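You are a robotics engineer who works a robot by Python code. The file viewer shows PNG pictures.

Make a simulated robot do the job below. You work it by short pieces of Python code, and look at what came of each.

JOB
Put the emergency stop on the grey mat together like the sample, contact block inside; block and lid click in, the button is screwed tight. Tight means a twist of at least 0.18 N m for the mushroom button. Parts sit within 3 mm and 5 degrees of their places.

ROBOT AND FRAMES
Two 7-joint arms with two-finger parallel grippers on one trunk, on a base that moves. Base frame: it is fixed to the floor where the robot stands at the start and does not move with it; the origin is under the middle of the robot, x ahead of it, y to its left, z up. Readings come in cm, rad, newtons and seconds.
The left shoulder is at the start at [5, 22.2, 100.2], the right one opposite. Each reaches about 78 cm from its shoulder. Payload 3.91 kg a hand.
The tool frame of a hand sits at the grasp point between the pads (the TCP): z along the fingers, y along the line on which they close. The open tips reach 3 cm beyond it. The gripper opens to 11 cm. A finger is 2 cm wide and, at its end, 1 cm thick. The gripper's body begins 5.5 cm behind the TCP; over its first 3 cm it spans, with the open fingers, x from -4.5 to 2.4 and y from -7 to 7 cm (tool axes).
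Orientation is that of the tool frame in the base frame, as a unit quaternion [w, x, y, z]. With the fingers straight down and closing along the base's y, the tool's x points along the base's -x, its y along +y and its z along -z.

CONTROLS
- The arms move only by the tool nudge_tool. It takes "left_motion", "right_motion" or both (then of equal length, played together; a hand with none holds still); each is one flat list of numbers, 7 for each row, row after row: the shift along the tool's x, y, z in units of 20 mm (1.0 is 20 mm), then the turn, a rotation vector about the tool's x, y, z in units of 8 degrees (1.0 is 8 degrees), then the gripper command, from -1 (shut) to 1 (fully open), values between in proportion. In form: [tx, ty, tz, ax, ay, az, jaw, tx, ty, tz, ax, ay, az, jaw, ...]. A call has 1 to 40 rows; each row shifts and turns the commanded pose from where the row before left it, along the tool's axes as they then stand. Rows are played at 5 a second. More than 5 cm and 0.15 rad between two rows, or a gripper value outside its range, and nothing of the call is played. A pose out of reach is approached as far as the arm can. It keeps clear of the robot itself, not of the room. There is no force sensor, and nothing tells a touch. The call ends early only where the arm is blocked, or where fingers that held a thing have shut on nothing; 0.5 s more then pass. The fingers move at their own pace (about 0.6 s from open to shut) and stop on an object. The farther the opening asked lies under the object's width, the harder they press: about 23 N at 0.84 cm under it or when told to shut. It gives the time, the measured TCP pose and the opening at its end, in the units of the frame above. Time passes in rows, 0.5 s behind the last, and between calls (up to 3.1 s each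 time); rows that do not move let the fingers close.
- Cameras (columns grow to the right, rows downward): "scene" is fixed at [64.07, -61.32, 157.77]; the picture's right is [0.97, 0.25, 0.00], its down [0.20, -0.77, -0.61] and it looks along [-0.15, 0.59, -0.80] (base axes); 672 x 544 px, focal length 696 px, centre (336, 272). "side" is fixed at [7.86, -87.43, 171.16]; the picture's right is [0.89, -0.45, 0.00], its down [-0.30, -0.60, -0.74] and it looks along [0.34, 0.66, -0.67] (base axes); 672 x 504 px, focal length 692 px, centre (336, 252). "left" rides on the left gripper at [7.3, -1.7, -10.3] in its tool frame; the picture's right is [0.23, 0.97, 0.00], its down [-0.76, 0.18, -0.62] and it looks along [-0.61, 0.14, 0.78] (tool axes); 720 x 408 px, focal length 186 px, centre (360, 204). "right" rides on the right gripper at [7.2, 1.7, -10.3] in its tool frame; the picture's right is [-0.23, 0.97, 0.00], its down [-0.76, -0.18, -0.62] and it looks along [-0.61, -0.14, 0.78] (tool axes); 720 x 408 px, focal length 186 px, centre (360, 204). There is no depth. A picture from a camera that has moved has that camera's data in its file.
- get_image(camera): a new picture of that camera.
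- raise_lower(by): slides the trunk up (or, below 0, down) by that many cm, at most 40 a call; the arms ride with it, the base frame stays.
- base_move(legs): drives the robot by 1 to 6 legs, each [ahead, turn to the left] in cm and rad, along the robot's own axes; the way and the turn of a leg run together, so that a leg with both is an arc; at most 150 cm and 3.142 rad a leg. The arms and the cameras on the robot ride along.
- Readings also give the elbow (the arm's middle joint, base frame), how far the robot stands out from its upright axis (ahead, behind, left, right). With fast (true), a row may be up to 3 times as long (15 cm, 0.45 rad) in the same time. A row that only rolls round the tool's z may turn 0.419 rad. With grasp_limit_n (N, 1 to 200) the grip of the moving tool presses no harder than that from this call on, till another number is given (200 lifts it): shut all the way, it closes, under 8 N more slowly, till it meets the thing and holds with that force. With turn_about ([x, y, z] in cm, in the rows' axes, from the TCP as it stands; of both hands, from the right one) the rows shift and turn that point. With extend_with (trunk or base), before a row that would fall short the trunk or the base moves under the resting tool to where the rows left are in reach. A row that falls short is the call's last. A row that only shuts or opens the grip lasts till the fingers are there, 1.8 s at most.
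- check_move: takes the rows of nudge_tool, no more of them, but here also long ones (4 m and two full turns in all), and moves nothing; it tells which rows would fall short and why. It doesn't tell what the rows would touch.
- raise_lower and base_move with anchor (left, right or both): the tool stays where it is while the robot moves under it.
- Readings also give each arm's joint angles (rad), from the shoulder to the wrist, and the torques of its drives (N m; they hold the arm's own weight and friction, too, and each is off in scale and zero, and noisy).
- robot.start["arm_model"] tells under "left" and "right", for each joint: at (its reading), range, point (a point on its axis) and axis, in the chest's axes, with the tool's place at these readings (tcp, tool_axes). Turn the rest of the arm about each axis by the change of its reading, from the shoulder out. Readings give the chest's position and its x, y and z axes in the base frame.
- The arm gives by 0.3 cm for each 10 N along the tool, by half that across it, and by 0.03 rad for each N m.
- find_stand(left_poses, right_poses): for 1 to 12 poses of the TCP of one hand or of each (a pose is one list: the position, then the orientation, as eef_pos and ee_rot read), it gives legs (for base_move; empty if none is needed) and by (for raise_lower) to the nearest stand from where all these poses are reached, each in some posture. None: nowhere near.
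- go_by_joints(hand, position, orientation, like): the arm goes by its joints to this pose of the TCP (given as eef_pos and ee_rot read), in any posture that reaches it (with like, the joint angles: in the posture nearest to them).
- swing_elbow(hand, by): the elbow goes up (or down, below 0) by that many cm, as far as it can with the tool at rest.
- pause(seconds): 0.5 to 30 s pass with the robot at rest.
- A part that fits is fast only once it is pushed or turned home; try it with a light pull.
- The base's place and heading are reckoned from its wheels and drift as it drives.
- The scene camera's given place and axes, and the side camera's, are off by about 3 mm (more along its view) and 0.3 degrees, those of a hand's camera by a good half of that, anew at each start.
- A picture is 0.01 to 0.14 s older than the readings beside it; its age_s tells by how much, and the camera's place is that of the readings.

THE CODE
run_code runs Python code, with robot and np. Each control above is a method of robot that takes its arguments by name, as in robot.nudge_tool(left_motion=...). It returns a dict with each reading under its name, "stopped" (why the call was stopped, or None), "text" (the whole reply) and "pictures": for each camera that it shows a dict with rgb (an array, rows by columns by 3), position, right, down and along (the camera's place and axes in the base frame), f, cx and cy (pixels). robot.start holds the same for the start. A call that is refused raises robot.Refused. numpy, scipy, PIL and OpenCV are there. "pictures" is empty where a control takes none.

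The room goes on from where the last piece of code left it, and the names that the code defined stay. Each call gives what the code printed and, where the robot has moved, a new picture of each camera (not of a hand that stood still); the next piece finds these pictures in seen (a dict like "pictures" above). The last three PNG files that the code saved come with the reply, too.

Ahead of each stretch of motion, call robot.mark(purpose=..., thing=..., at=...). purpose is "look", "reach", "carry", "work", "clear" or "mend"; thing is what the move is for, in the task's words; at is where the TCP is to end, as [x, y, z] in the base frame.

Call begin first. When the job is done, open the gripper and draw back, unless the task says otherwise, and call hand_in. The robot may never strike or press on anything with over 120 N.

Request:
begin()

```text
The code runs in /workdir/runs/start0.
t: 0.0
left_eef_pos: [35.64, 18.99, 106.29]
left_ee_rot: [0.0, 0.0, 1.0, 0.0]
left_opening: 11.03
left_joint angles: [2.114, 0.789, -1.384, 1.794, 2.117, -2.011, 1.169]
left_joint torques: [8.81, -2.55, 5.04, -2.58, 0.08, -0.03, -0.04]
left_elbow: [24.06, 41.88, 111.81]
right_eef_pos: [37.56, -14.67, 106.46]
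right_ee_rot: [0.0, 0.0, 1.0, 0.0]
right_opening: 11.03
right_joint angles: [2.059, 0.628, -1.339, 1.684, -1.073, 2.011, -1.925]
right_joint torques: [11.36, -1.16, 5.43, -2.38, 0.05, -0.01, 0.19]
right_elbow: [27.15, -38.17, 112.47]
trunk travel left (down, up): [-24.4, 23.9]
robot x, y, heading: [0.01, -0.3, -0.001]
stands out: [42.1, 29.3, 48.5, 44.8]
chest position: [-0.02, -0.05, 100.25]
chest axes: [[1.0, 0.0, 0.0], [0.0, 1.0, 0.0], [0.0, 0.0, 1.0]]
at 0 s; pictures: scene, right, left, side
```

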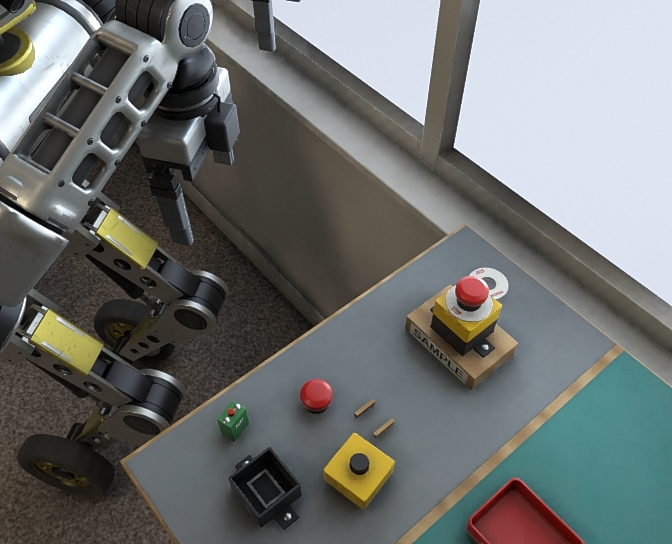

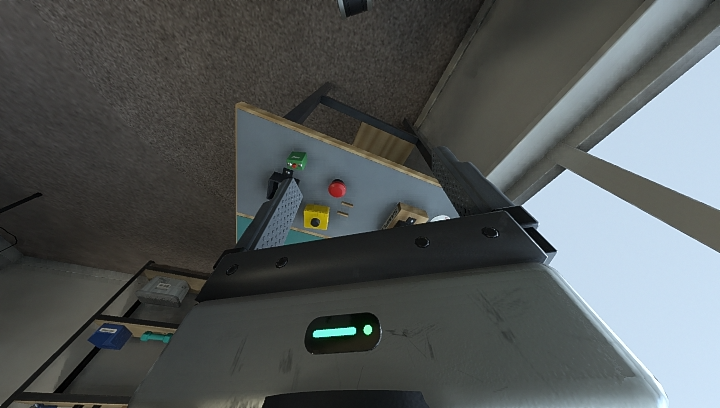

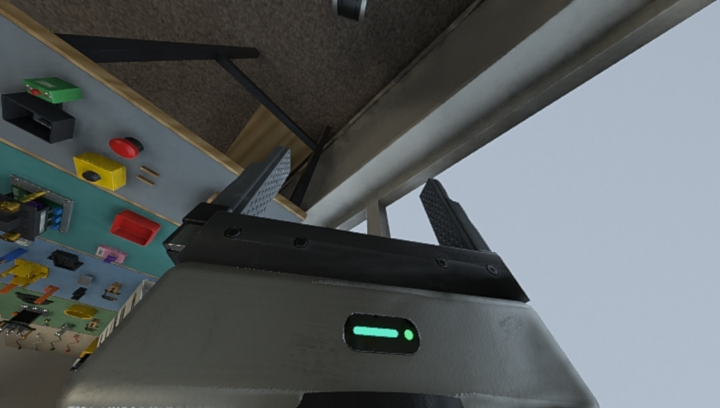

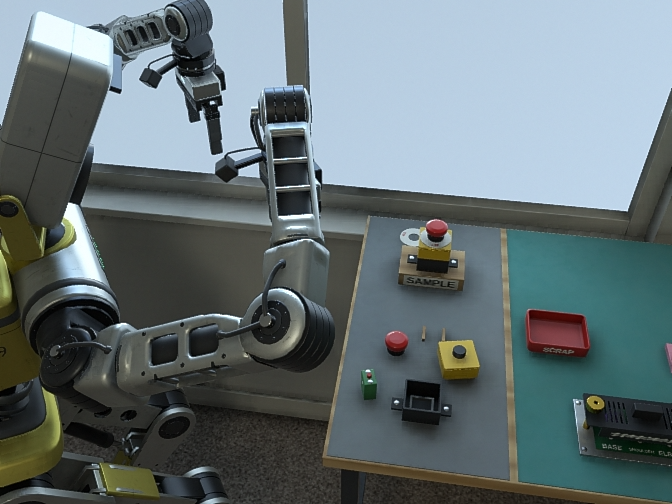

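```python
from PIL import Image
import cv2
print(robot.start.keys())
P=robot.start['pictures']
for k,v in P.items():
    print(k,{a:(b if a!='rgb' else b.shape) for a,b in v.items()})
def crop(p,box,s,name):
    im=Image.fromarray(np.asarray(p['rgb']).astype(np.uint8)).crop(box)
    im=im.resize((int(im.width*s),int(im.height*s)),Image.BICUBIC); im.save(name)
crop(P['scene'],(200,360,420,544),5,'a.png')
crop(P['scene'],(390,250,540,400),7,'b.png')
crop(P['side'],(340,205,500,445),5,'c.png')
print(robot.start['arm_model'])
```

```text
dict_keys(['stopped', 'text', 't', 'left_eef_pos', 'left_ee_rot', 'left_opening', 'left_joint angles', 'left_joint torques', 'left_elbow', 'right_eef_pos', 'right_ee_rot', 'right_opening', 'right_joint angles', 'right_joint torques', 'right_elbow', 'trunk travel left (down, up)', 'robot x, y, heading', 'stands out', 'chest position', 'chest axes', 'pictures', 'arm_model'])
scene {'position': array([ 64.07, -61.32, 157.77]), 'right': array([0.968, 0.251, 0.   ]), 'down': array([ 0.1998, -0.7703, -0.6055]), 'along': array([-0.152 ,  0.5861, -0.7958]), 'f': 695.8, 'cx': 336.0, 'cy': 272.0, 'age_s': 0.1, 'rgb': (544, 672, 3)}
right {'position': array([ 30.39, -12.94, 116.78]), 'right': array([0.2285, 0.9736, 0.0011]), 'down': array([ 0.7612, -0.1793,  0.6233]), 'along': array([ 0.607 , -0.1416, -0.7821]), 'f': 186.1, 'cx': 360.0, 'cy': 204.0, 'age_s': 0.073, 'rgb': (408, 720, 3)}
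left {'position': array([ 28.39,  17.33, 116.44]), 'right': array([-2.287e-01,  9.735e-01,  2.000e-04]), 'down': array([0.7617, 0.1788, 0.6227]), 'along': array([ 0.6062,  0.1427, -0.7824]), 'f': 186.1, 'cx': 360.0, 'cy': 204.0, 'age_s': 0.069, 'rgb': (408, 720, 3)}
side {'position': array([  7.86, -87.43, 171.16]), 'right': array([ 0.8911, -0.4538,  0.    ]), 'down': array([-0.3037, -0.5962, -0.7432]), 'along': array([ 0.3373,  0.6622, -0.6691]), 'f': 692.4, 'cx': 336.0, 'cy': 252.0, 'age_s': 0.1, 'rgb': (504, 672, 3)}
{'left': {'at': [2.11272, 0.78837, -1.38335, 1.79367, 2.11639, -2.0101, 1.16937], 'range': [[-1.15192, 2.96706], [-0.40143, 2.56563], [-2.56563, 2.56563], [0.03491, 2.51327], [-2.86234, 2.86234], [-2.00713, 2.00713], [-3.00197, 3.00197]], 'point': [[5.0, 15.78, 0.0], [5.0, 22.22, 0.0], [10.39, 28.56, 3.25], [23.98, 41.94, 11.86], [28.65, 35.35, 16.72], [35.6, 19.05, 25.06], [35.6, 19.05, 19.56]], 'axis': [[0.0, -1.0, 0.0], [-0.5158, 0.0, 0.8567], [-0.604, -0.7092, -0.3637], [0.62, -0.1314, -0.7735], [-0.3549, 0.8323, -0.4259], [-0.9199, -0.3922, 0.0001], [-0.0002, 0.0006, 1.0]], 'slides': [False, False, False, False, False, False, False], 'tcp': [35.6, 19.04, 6.06], 'tool_axes': [[-1.0, -0.0016, -0.0002], [-0.0016, 1.0, -0.0006], [0.0002, -0.0006, -1.0]]}, 'right': {'at': [2.05984, 0.62849, -1.33919, 1.68442, -1.07425, 2.00992, -1.92457], 'range': [[-1.15192, 2.96706], [-0.40143, 2.56563], [-2.56563, 2.56563], [0.03491, 2.51327], [-2.86234, 2.86234], [-2.00713, 2.00713], [-3.00197, 3.00197]], 'point': [[5.0, -15.78, 0.0], [5.0, -22.22, 0.0], [11.38, -27.47, 3.39], [27.05, -38.14, 12.25], [31.45, -31.31, 17.03], [37.59, -14.69, 25.36], [37.59, -14.68, 19.86]], 'axis': [[0.0, -1.0, 0.0], [0.4697, 0.0, -0.8828], [0.7142, -0.5879, 0.38], [-0.5763, -0.1857, 0.7958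], [0.3137, 0.8489, 0.4253], [-0.938, 0.3466, 0.0002], [-0.0002, 0.0002, -1.0]], 'slides': [False, False, False, False, False, False, False], 'tcp': [37.59, -14.68, 6.36], 'tool_axes': [[-1.0, 0.0002, 0.0002], [0.0002, 1.0, 0.0002], [-0.0002, 0.0002, -1.0]]}}
at 0 s; pictures: a.png, b.png, c.png
```

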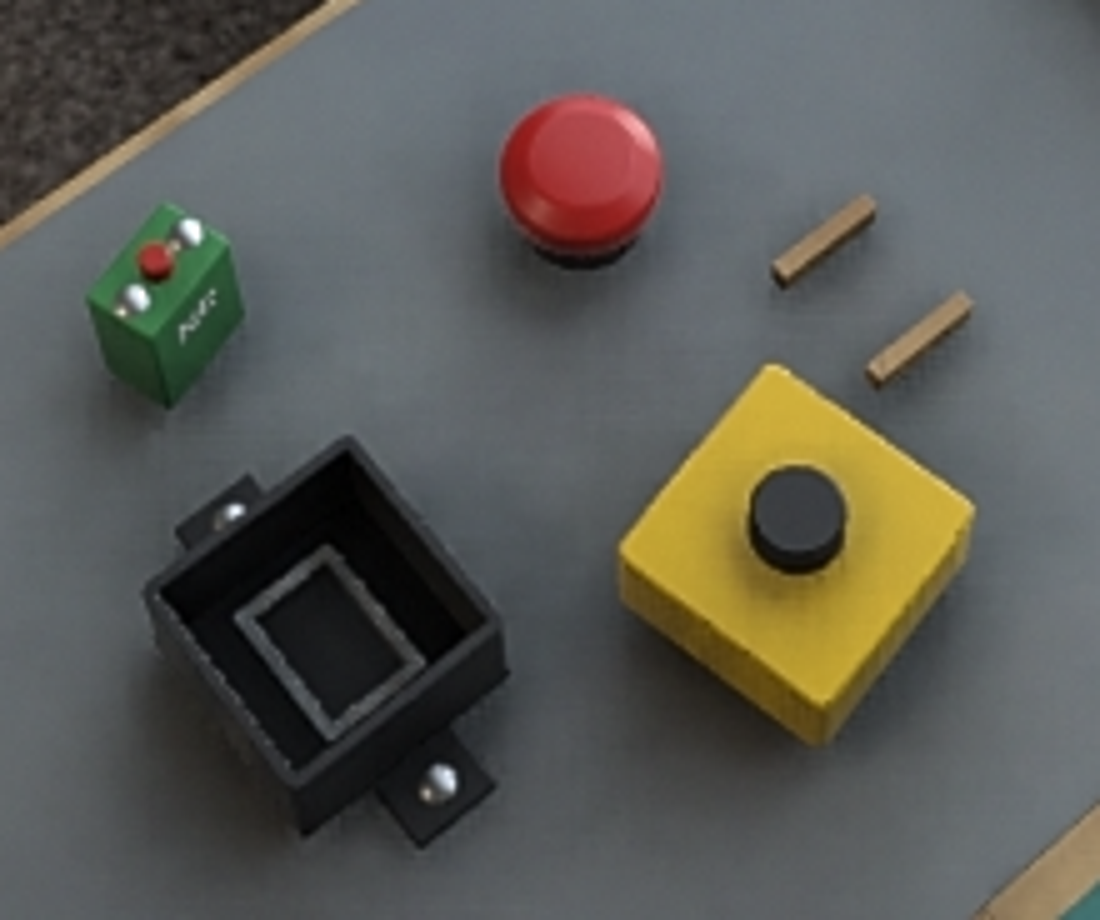

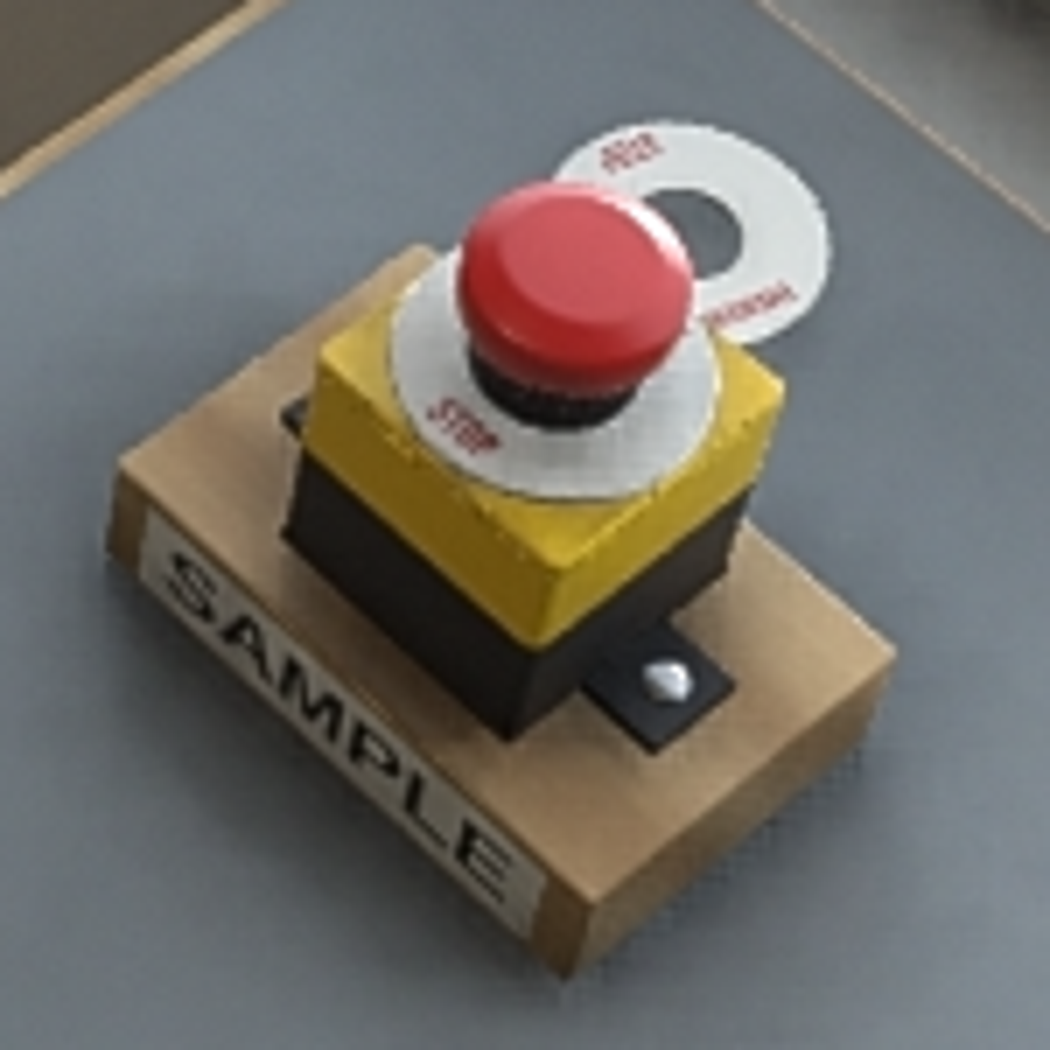

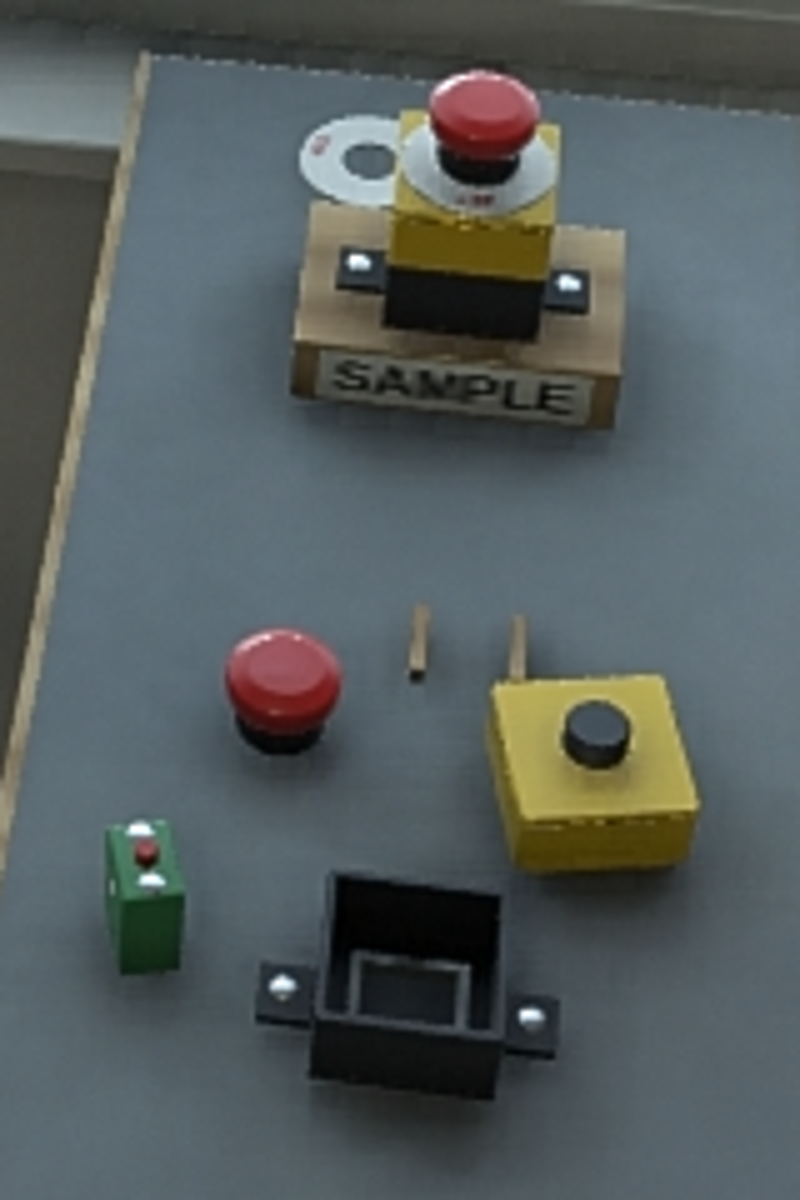

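```python
def avg(cam,n=8):
    ims=[]
    for i in range(n):
        r=robot.get_image(camera=cam); p=r['pictures'][cam]; ims.append(p['rgb'].astype(float))
    q=dict(p); q['rgb']=np.mean(ims,0); return q
S0=avg('scene'); D0=avg('side'); R0=avg('right',4); L0=avg('left',4)
def ray(p,u,v):
    d=np.array(p['along'])+np.array(p['right'])*(u-p['cx'])/p['f']+np.array(p['down'])*(v-p['cy'])/p['f']
    return np.array(p['position'],float),d/np.linalg.norm(d)
def proj(p,X):
    d=np.asarray(X,float)-np.array(p['position']); z=d@np.array(p['along'])
    return np.stack([p['cx']+p['f']*(d@np.array(p['right']))/z,p['cy']+p['f']*(d@np.array(p['down']))/z],-1)
def tri(obs):
    A=np.zeros((3,3));b=np.zeros(3)
    for p,u,v in obs:
        o,d=ray(p,u,v);M=np.eye(3)-np.outer(d,d);A+=M;b+=M@o
    X=np.linalg.solve(A,b)
    return X,[np.round(proj(p,X)-[u,v],2) for p,u,v in obs]
def onz(p,u,v,z):
    o,d=ray(p,u,v);return o+d*(z-o[2])/d[2]
def crop(p,box,s,name,gam=1.0,pts=None,lines=None):
    a=np.clip(255*(np.asarray(p['rgb'],float)/255)**gam,0,255).astype(np.uint8)
    im=Image.fromarray(a).crop(box)
    im=im.resize((int(im.width*s),int(im.height*s)),Image.BICUBIC)
    a=np.array(im)
    f=lambda q:(int(round((q[0]-box[0])*s*16)),int(round((q[1]-box[1])*s*16)))
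    if pts is not None:
        for X in pts: cv2.circle(a,f(proj(p,X)),3*16,(255,0,255),1,cv2.LINE_AA,4)
    if lines is not None:
        for L in lines:
            q=proj(p,np.array(L))
            for i in range(len(q)-1): cv2.line(a,f(q[i]),f(q[i+1]),(0,255,255),1,cv2.LINE_AA,4)
    Image.fromarray(a).save(name)
crop(S0,(210,390,330,540),8,'a.png',0.6)
crop(D0,(350,355,470,435),10,'b.png',0.6)
crop(R0,(255,140,465,240),6,'c.png',0.8)
print(robot.get_image(camera='side')['t'])
```

```text
Traceback (most recent call last):
  File "code2", line 38, in <module>
    print(robot.get_image(camera='side')['t'])
          ~~~~~~~~~~~~~~~~~~~~~~~~~~~~~~^^^^^
KeyError: 't'
at 0 s; pictures: a.png, b.png, c.png
```

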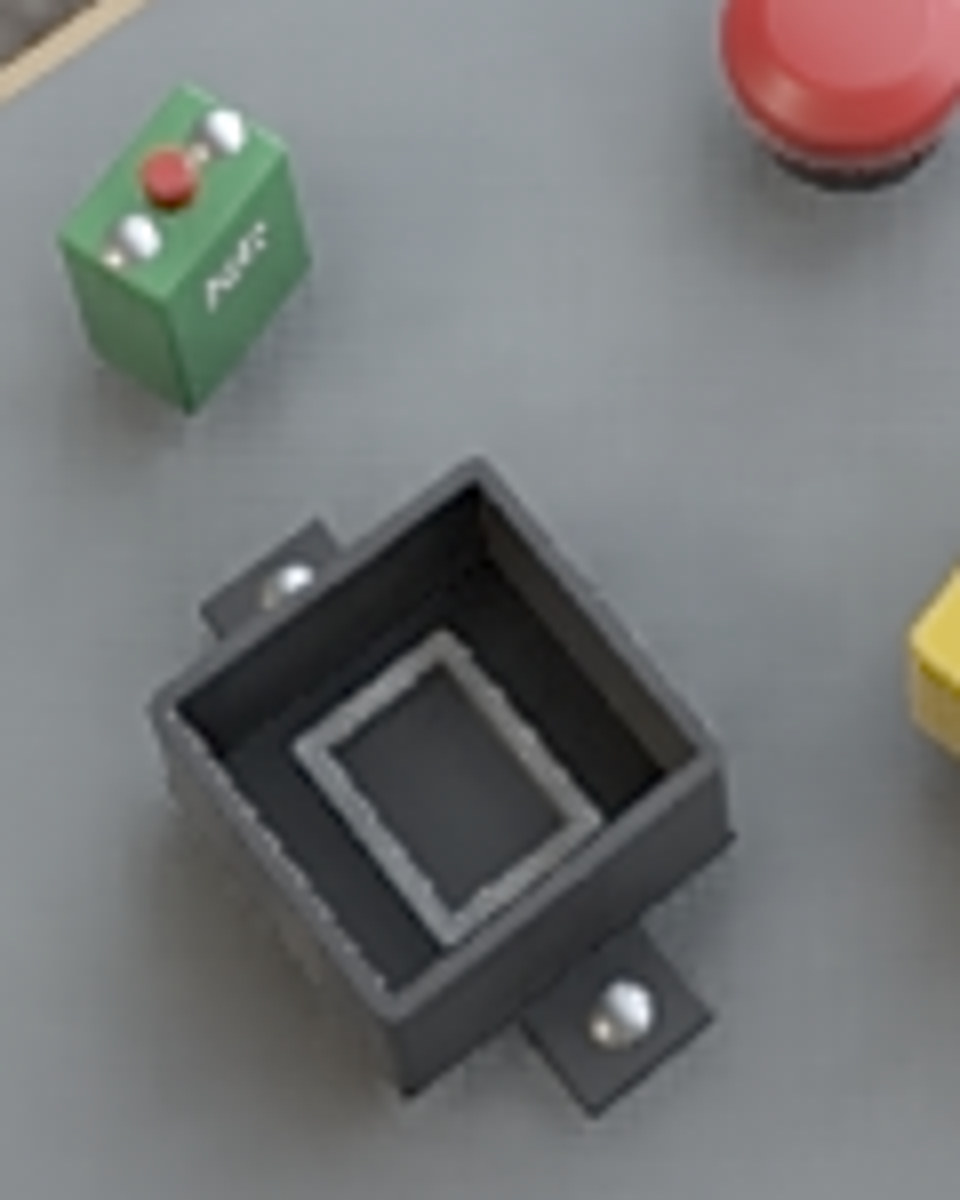

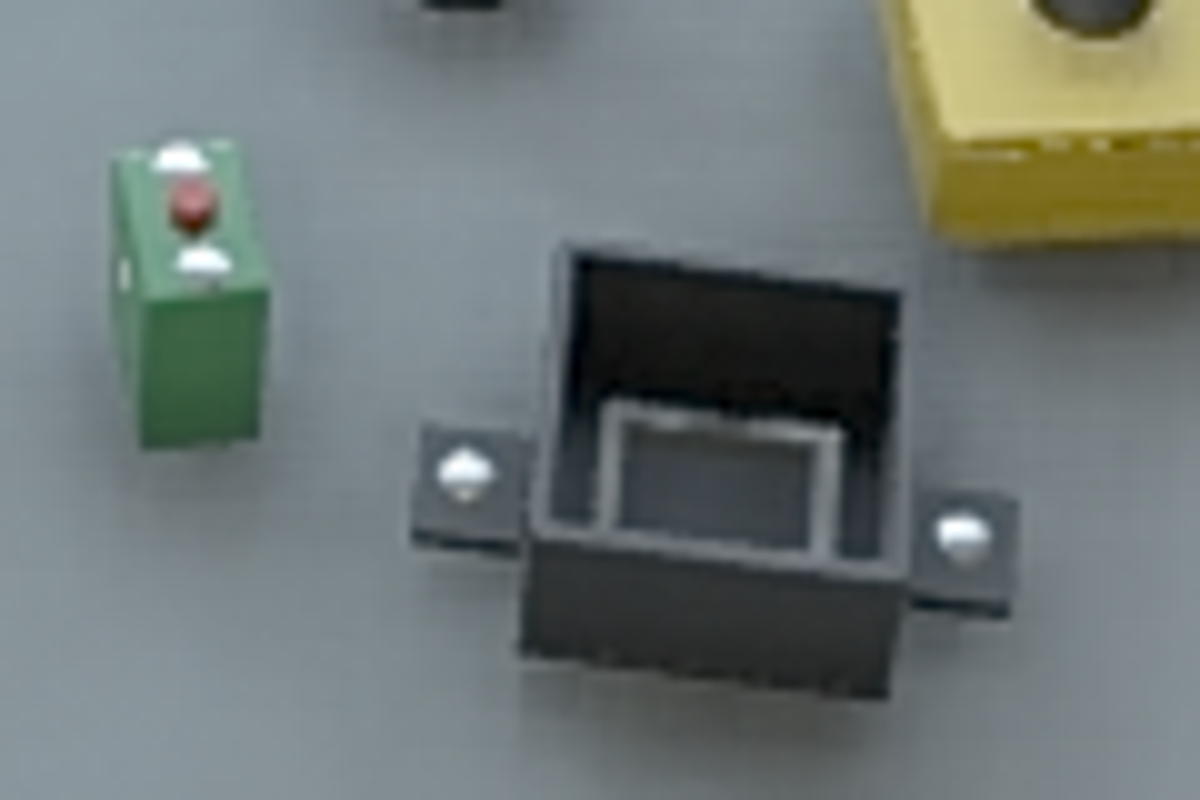

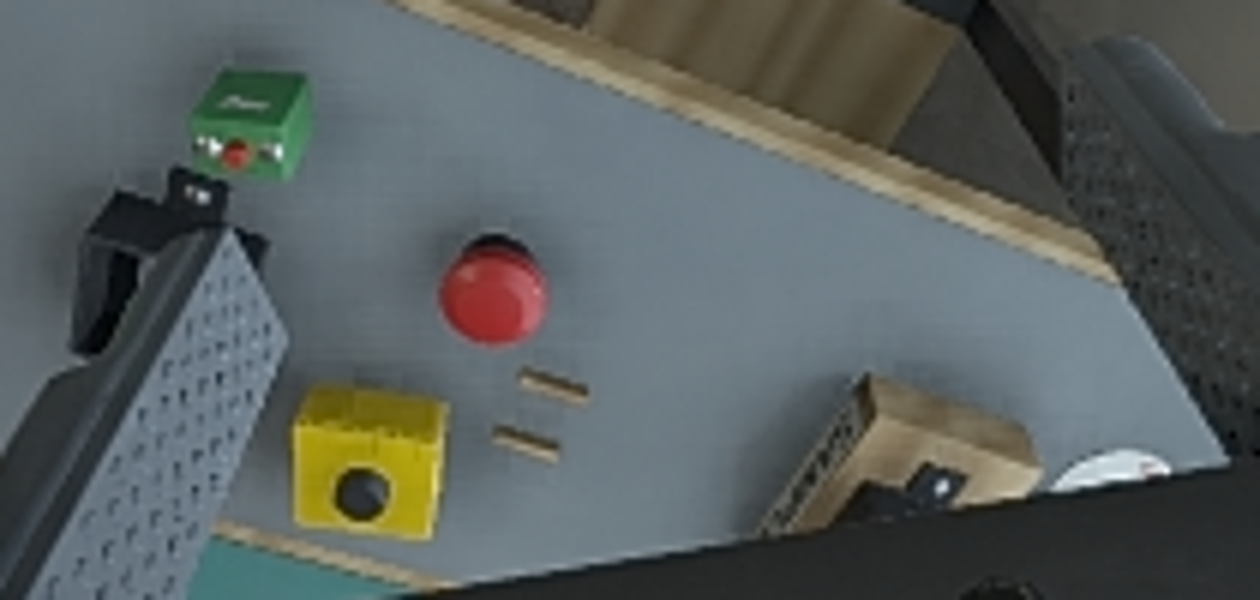

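```python
np.set_printoptions(precision=2,suppress=True)
s=lambda x,y:(S0,210+x/8,390+y/8)
d=lambda x,y:(D0,350+x/10,355+y/10)
r_=lambda x,y:(R0,255+x/6,140+y/6)
pts={'A':[s(478,455),d(560,240)],'B':[s(722,750),d(918,277)],'C':[s(395,1020),d(905,580)],'D':[s(150,708),d(528,535)],
'Cb':[s(405,1100),d(888,700)],
'screwL':[s(290,585),d(466,472)],'screwR':[s(623,1013),d(963,537)],
'rimA':[s(445,630),d(605,400)],'rimB':[s(603,820),d(843,428)],
'blkred':[s(168,172),d(192,197),r_(236,155)],
'blk1':[s(188,83),d(113,155)],'blk2':[s(288,145),d(236,143)],'blk3':[s(163,303),d(270,288)],'blk4':[s(60,240),d(143,300)],'blk3b':[s(190,415),d(260,438)]}
for k,v in pts.items(): print(k,*tri(v))
crop(S0,(290,370,410,515),8,'a.png',0.8)
crop(D0,(375,320,490,390),10,'b.png',0.8)
crop(D0,(360,205,480,300),10,'c.png',0.8)
```

```text
A [ 48.66 -31.99  82.79] [array([-0.11, -1.52]), array([0.77, 0.83])]
B [ 53.24 -35.28  82.94] [array([-0.15, -1.7 ]), array([0.87, 0.85])]
C [ 50.02 -39.84  82.76] [array([-0.14, -1.8 ]), array([0.93, 0.89])]
D [ 45.37 -36.57  82.72] [array([-0.13, -2.09]), array([1.07, 1.12])]
Cb [ 49.95 -40.01  79.86] [array([-0.14, -1.85]), array([0.97, 0.92])]
screwL [ 46.13 -33.61  80.27] [array([-0.09, -1.32]), array([0.69, 0.73])]
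screwR [ 52.54 -38.18  80.11] [array([-0.18, -1.99]), array([1.04, 0.98])]
rimA [ 48.59 -33.81  80.8 ] [array([-0.14, -1.94]), array([0.99, 1.03])]
rimB [ 51.62 -35.95  80.87] [array([-0.12, -1.49]), array([0.77, 0.76])]
blkred [ 43.47 -29.29  83.91] [array([ 2.36, -2.04]), array([0.82, 0.48]), array([-1.44, -1.17])]
blk1 [ 42.89 -27.79  83.47] [array([-0.09, -1.67]), array([0.82, 0.99])]
blk2 [ 44.69 -28.48  83.59] [array([-0.07, -1.19]), array([0.6 , 0.69])]
blk3 [ 43.76 -31.26  83.62] [array([-0.09, -1.49]), array([0.75, 0.85])]
blk4 [ 41.93 -30.59  83.53] [array([-0.11, -2.17]), array([1.07, 1.25])]
blk3b [ 43.72 -31.32  79.83] [array([-0.09, -1.45]), array([0.75, 0.84])]
at 0 s; pictures: a.png, b.png, c.png
```

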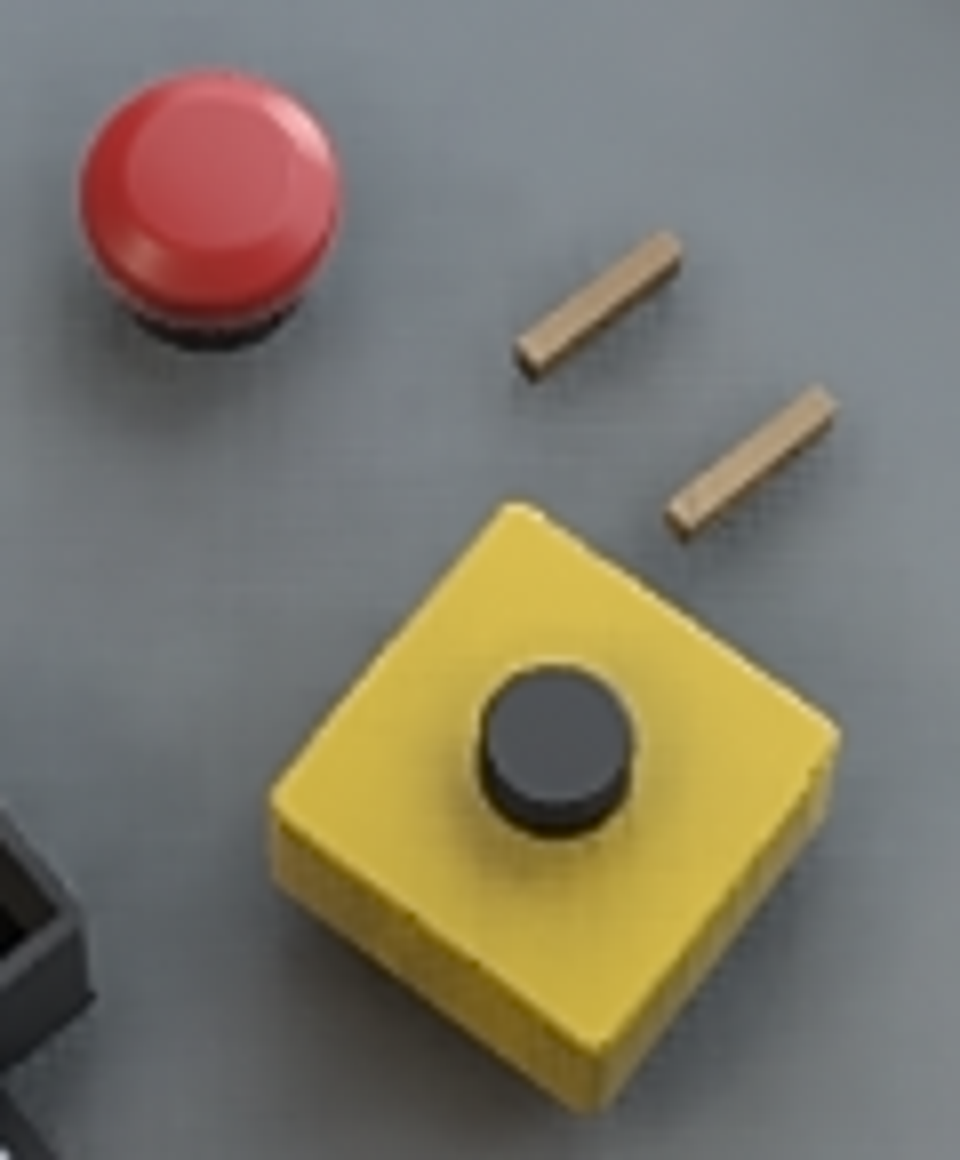

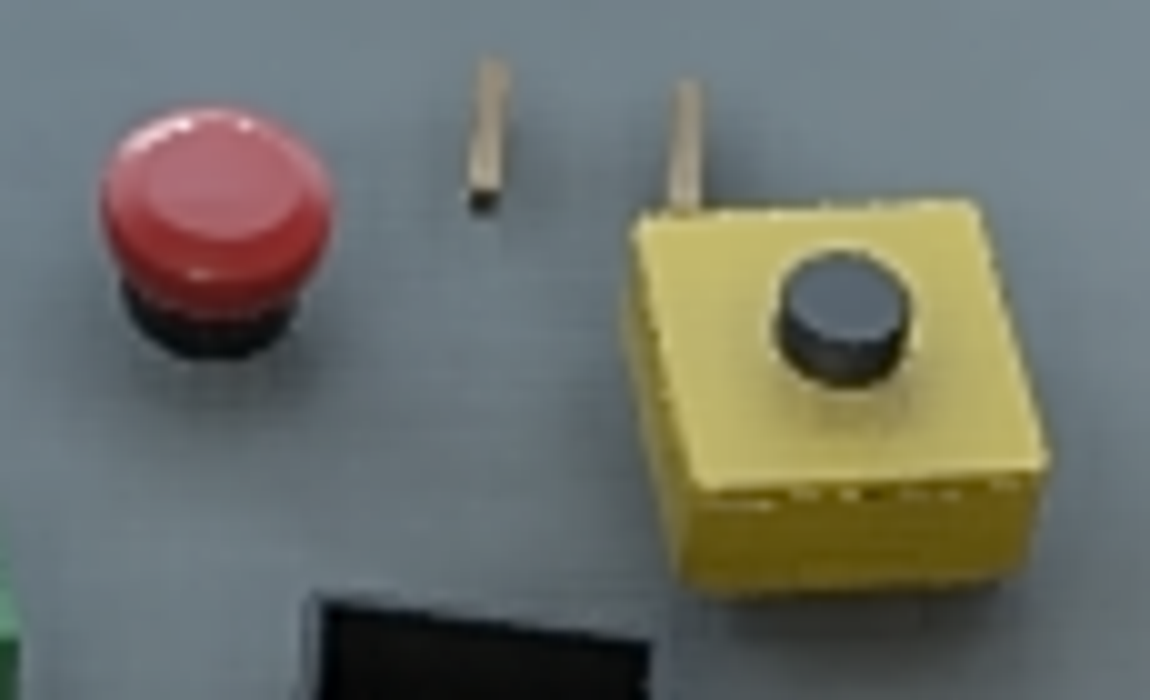

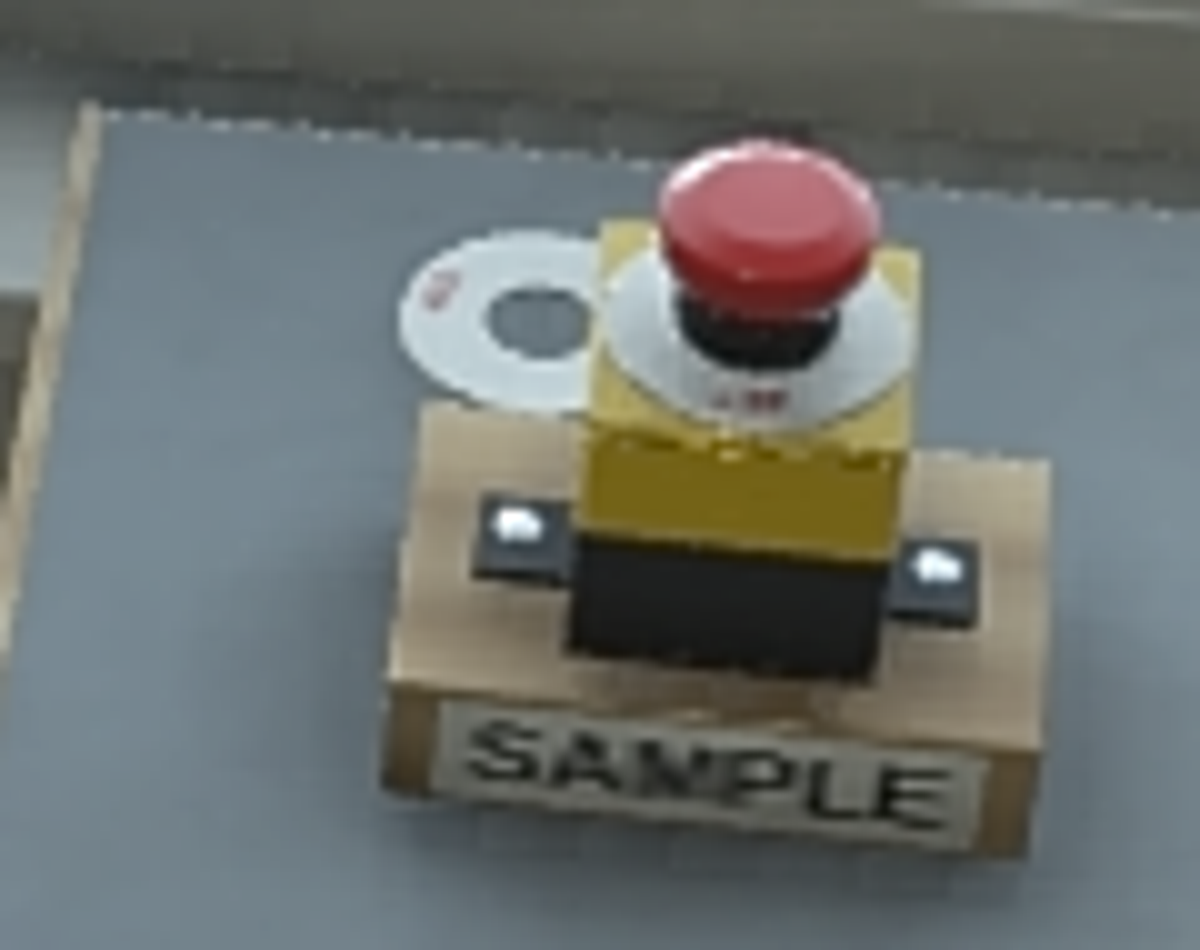

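```python
s2=lambda x,y:(S0,290+x/8,370+y/8)
d2=lambda x,y:(D0,375+x/10,320+y/10)
s3=lambda x,y:(S0,390+x/7,250+y/7)
d3=lambda x,y:(D0,360+x/10,205+y/10)
pts2={'L1':[s2(515,495),d2(630,215)],'L2':[s2(845,735),d2(975,197)],'L3':[s2(600,1052),d2(1052,468)],'L4':[s2(266,800),d2(698,492)],
'L3b':[s2(592,1120),d2(1025,575)],
'neck':[s2(557,733),d2(846,297),r_(362,497)],
'btn':[s2(210,168),d2(217,180)],
'rail1':[s2(525,353),d2(484,188)],'rail1b':[s2(675,240),d2(494,58)],'rail2b':[s2(828,393),d2(690,80)],
'plate':[s3(685,234),d3(542,322)],
'sb1':[s3(118,462),d3(388,680)],'sb2':[s3(590,905),d3(1043,748)],'sb3':[s3(897,655),d3(1052,462)],'sb4':[s3(415,240),d3(422,402)],'sb2b':[s3(568,985),d3(1027,858)],
'sl1':[s3(320,352),d3(590,425)],'sl2':[s3(556,568),d3(912,455)],'sl3':[s3(787,382),d3(921,250)],'sl2m':[s3(538,652),d3(893,562)],'sl2b':[s3(513,742),d3(876,682)],
'sbtn':[s3(577,255),d3(770,195)],
'tcorner':[(S0,466,225.5),d3(85,100)],'tc2':[(S0,121,461),(D0,323.5,458)]}
for k,v in pts2.items(): print(k,*tri(v))
crop(S0,(430,215,540,345),9,'a.png',0.9)
crop(L0,(0,60,330,260),4,'b.png',0.8)
```

```text
L1 [ 57.53 -27.71  82.66] [array([-0.16, -1.76]), array([0.87, 0.92])]
L2 [ 62.86 -30.06  82.72] [array([-0.23, -2.01]), array([1.  , 0.97])]
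L3 [ 60.56 -35.36  82.84] [array([-0.2 , -1.74]), array([0.89, 0.81])]
L4 [ 55.26 -33.08  82.72] [array([-0.13, -1.39]), array([0.71, 0.71])]
L3b [ 60.53 -35.34  80.04] [array([-0.22, -1.86]), array([0.96, 0.87])]
neck [ 59.22 -31.28  83.54] [array([ 1.95, -2.38]), array([0.53, 0.48]), array([-0.96, -0.61])]
btn [ 51.86 -23.73  82.48] [array([-0.08, -1.18]), array([0.58, 0.67])]
rail1 [ 56.95 -24.42  80.3 ] [array([-0.12, -1.38]), array([0.69, 0.75])]
rail1b [ 58.72 -21.97  80.27] [array([-0.13, -1.53]), array([0.75, 0.84])]
rail2b [ 61.52 -23.89  80.23] [array([-0.12, -1.28]), array([0.64, 0.68])]
plate [70.11 -0.22 79.63] [array([-0.03, -0.98]), array([0.43, 0.59])]
sb1 [ 60.34 -10.24  82.38] [array([-0.06, -1.26]), array([0.57, 0.75])]
sb2 [ 70.05 -17.33  82.48] [array([-0.14, -1.44]), array([0.68, 0.75])]
sb3 [ 74.74 -10.87  82.44] [array([-0.1 , -1.27]), array([0.58, 0.68])]
sb4 [64.89 -3.85 82.42] [array([-0.03, -0.99]), array([0.43, 0.6 ])]
sb2b [ 70.12 -17.35  79.61] [array([-0.15, -1.48]), array([0.71, 0.77])]
sl1 [ 63.61 -11.07  88.12] [array([-0.03, -0.64]), array([0.3 , 0.38])]
sl2 [ 68.2  -14.58  88.31] [array([-0.05, -0.83]), array([0.39, 0.46])]
sl3 [71.55 -9.85 88.32] [array([-0.01, -0.4 ]), array([0.21, 0.24])]
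sl2m [ 68.29 -14.43  85.49] [array([-0.08, -1.16]), array([0.53, 0.63])]
sl2b [ 68.3  -14.45  82.49] [array([-0.09, -1.16]), array([0.54, 0.64])]
sbtn [ 67.48 -10.47  91.57] [array([-0.03, -0.91]), array([0.39, 0.52])]
tcorner [65.62 10.47 79.08] [array([ 0.01, -2.42]), array([0.92, 1.52])]
tc2 [ 31.66 -36.8   79.49] [array([-0.04, -1.11]), array([0.59, 0.69])]
at 0 s; pictures: a.png, b.png
```

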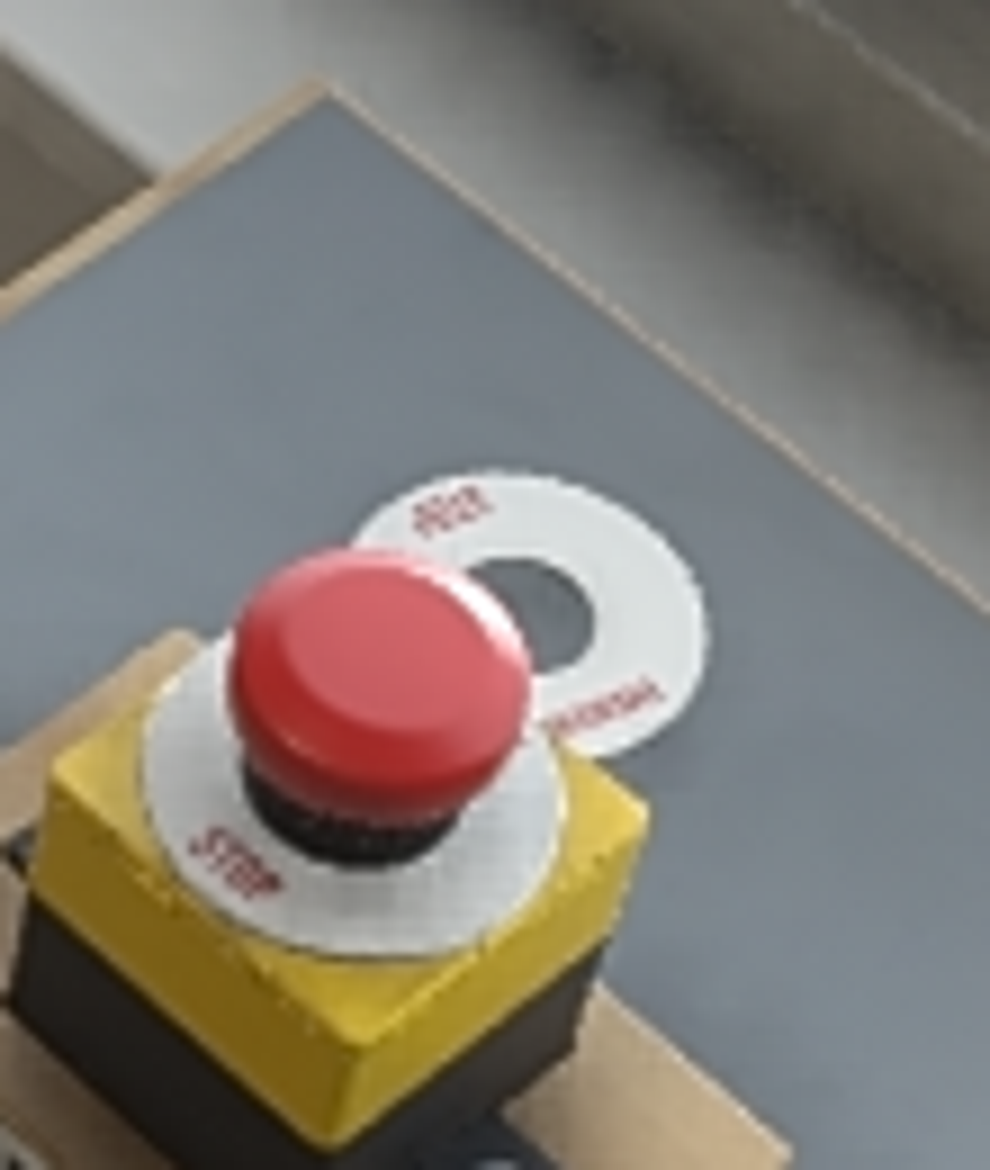

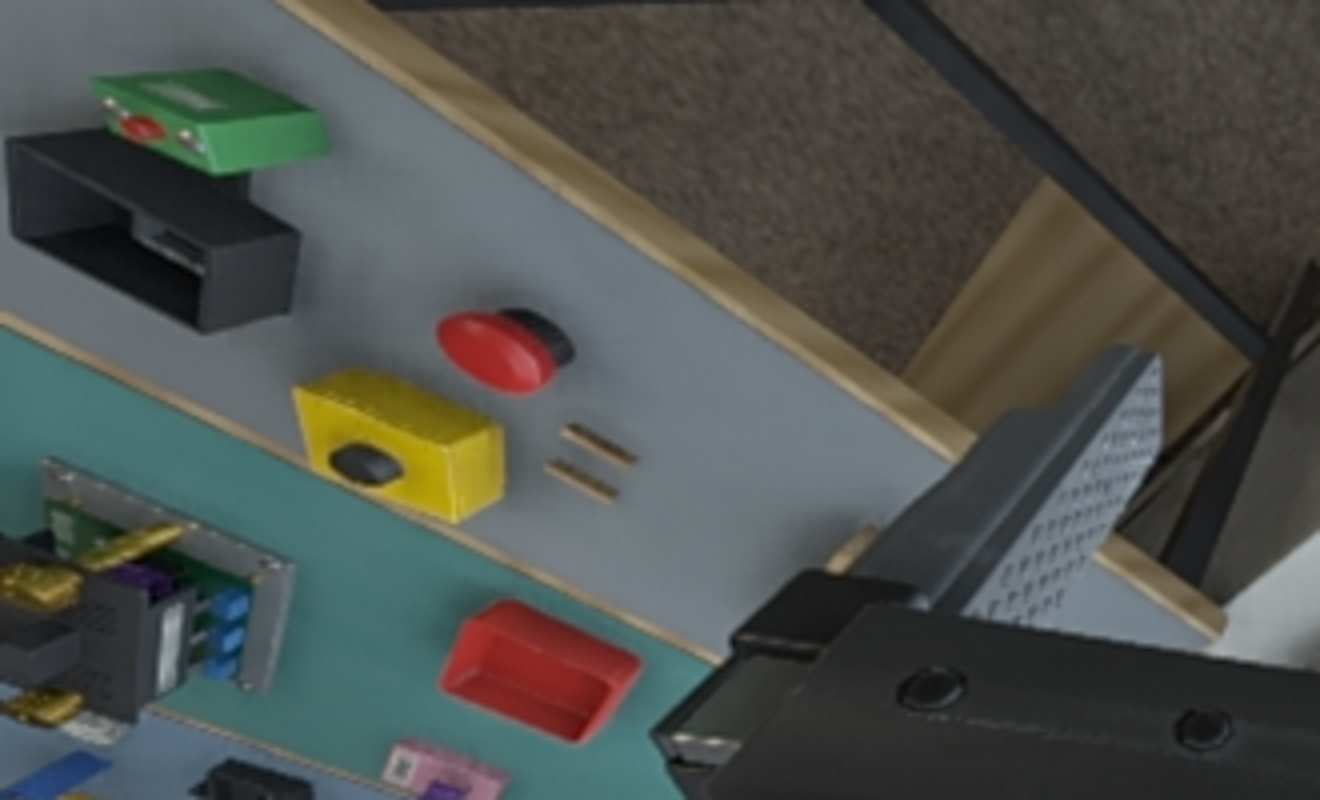

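```python
from scipy.spatial.transform import Rotation as Rot
Rd=np.diag([-1.,1,-1])
def Rpsi(psi): return Rot.from_euler('z',psi,degrees=True).as_matrix()@Rd
def quat(R):
    q=Rot.from_matrix(R).as_quat(); return [q[3],q[0],q[1],q[2]]
def Rq(q): return Rot.from_quat([q[1],q[2],q[3],q[0]]).as_matrix()
def pose(p,psi): return [float(x) for x in list(p)+quat(Rpsi(psi))]
poses=[pose([43.3,-29.5,85],-108.5),pose([49.3,-35.9,85],-35.5),pose([59.1,-31.5,84],-23.5),pose([70.1,-0.2,82.8],-125),pose([70.1,-0.2,98],-125),pose([51.9,-23.7,84],0),pose([49.3,-35.9,90],-200)]
print(robot.find_stand(right_poses=poses))
print(robot.find_stand(right_poses=poses[:3]+poses[5:]))
print(robot.find_stand(left_poses=poses[3:5]))
c=onz(S0,390+685/7,250+234/7,79.8); st=onz(S0,430+452/9,215+508/9,79.8); print(c,st,np.degrees(np.arctan2(*(st-c)[1::-1])))
crop(S0,(0,0,672,544),2,'a.png',0.7)
crop(R0,(200,0,720,260),3,'b.png',0.6)
crop(L0,(0,0,520,260),3,'c.png',0.6)
```

```text
{'stopped': None, 'text': 'legs: [[0.0, 0.464], [16.77, 0.0], [0.0, -0.202]]\nby: 10.0', 'legs': [[0.0, 0.464], [16.77, 0.0], [0.0, -0.202]], 'by': 10.0, 'pictures': {}}
{'stopped': None, 'text': 'legs: [[7.5, 0.0]]\nby: 0.0', 'legs': [[7.5, 0.0]], 'by': 0.0, 'pictures': {}}
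{'stopped': None, 'text': 'legs: [[0.0, -0.464], [16.77, 0.0], [0.0, 0.202]]\nby: 10.0', 'legs': [[0.0, -0.464], [16.77, 0.0], [0.0, 0.202]], 'by': 10.0, 'pictures': {}}
[70.12 -0.53 79.8 ] [68.82  1.3  79.8 ] 125.4074206393314
at 0 s; pictures: scene, side, a.png, b.png, c.png
```

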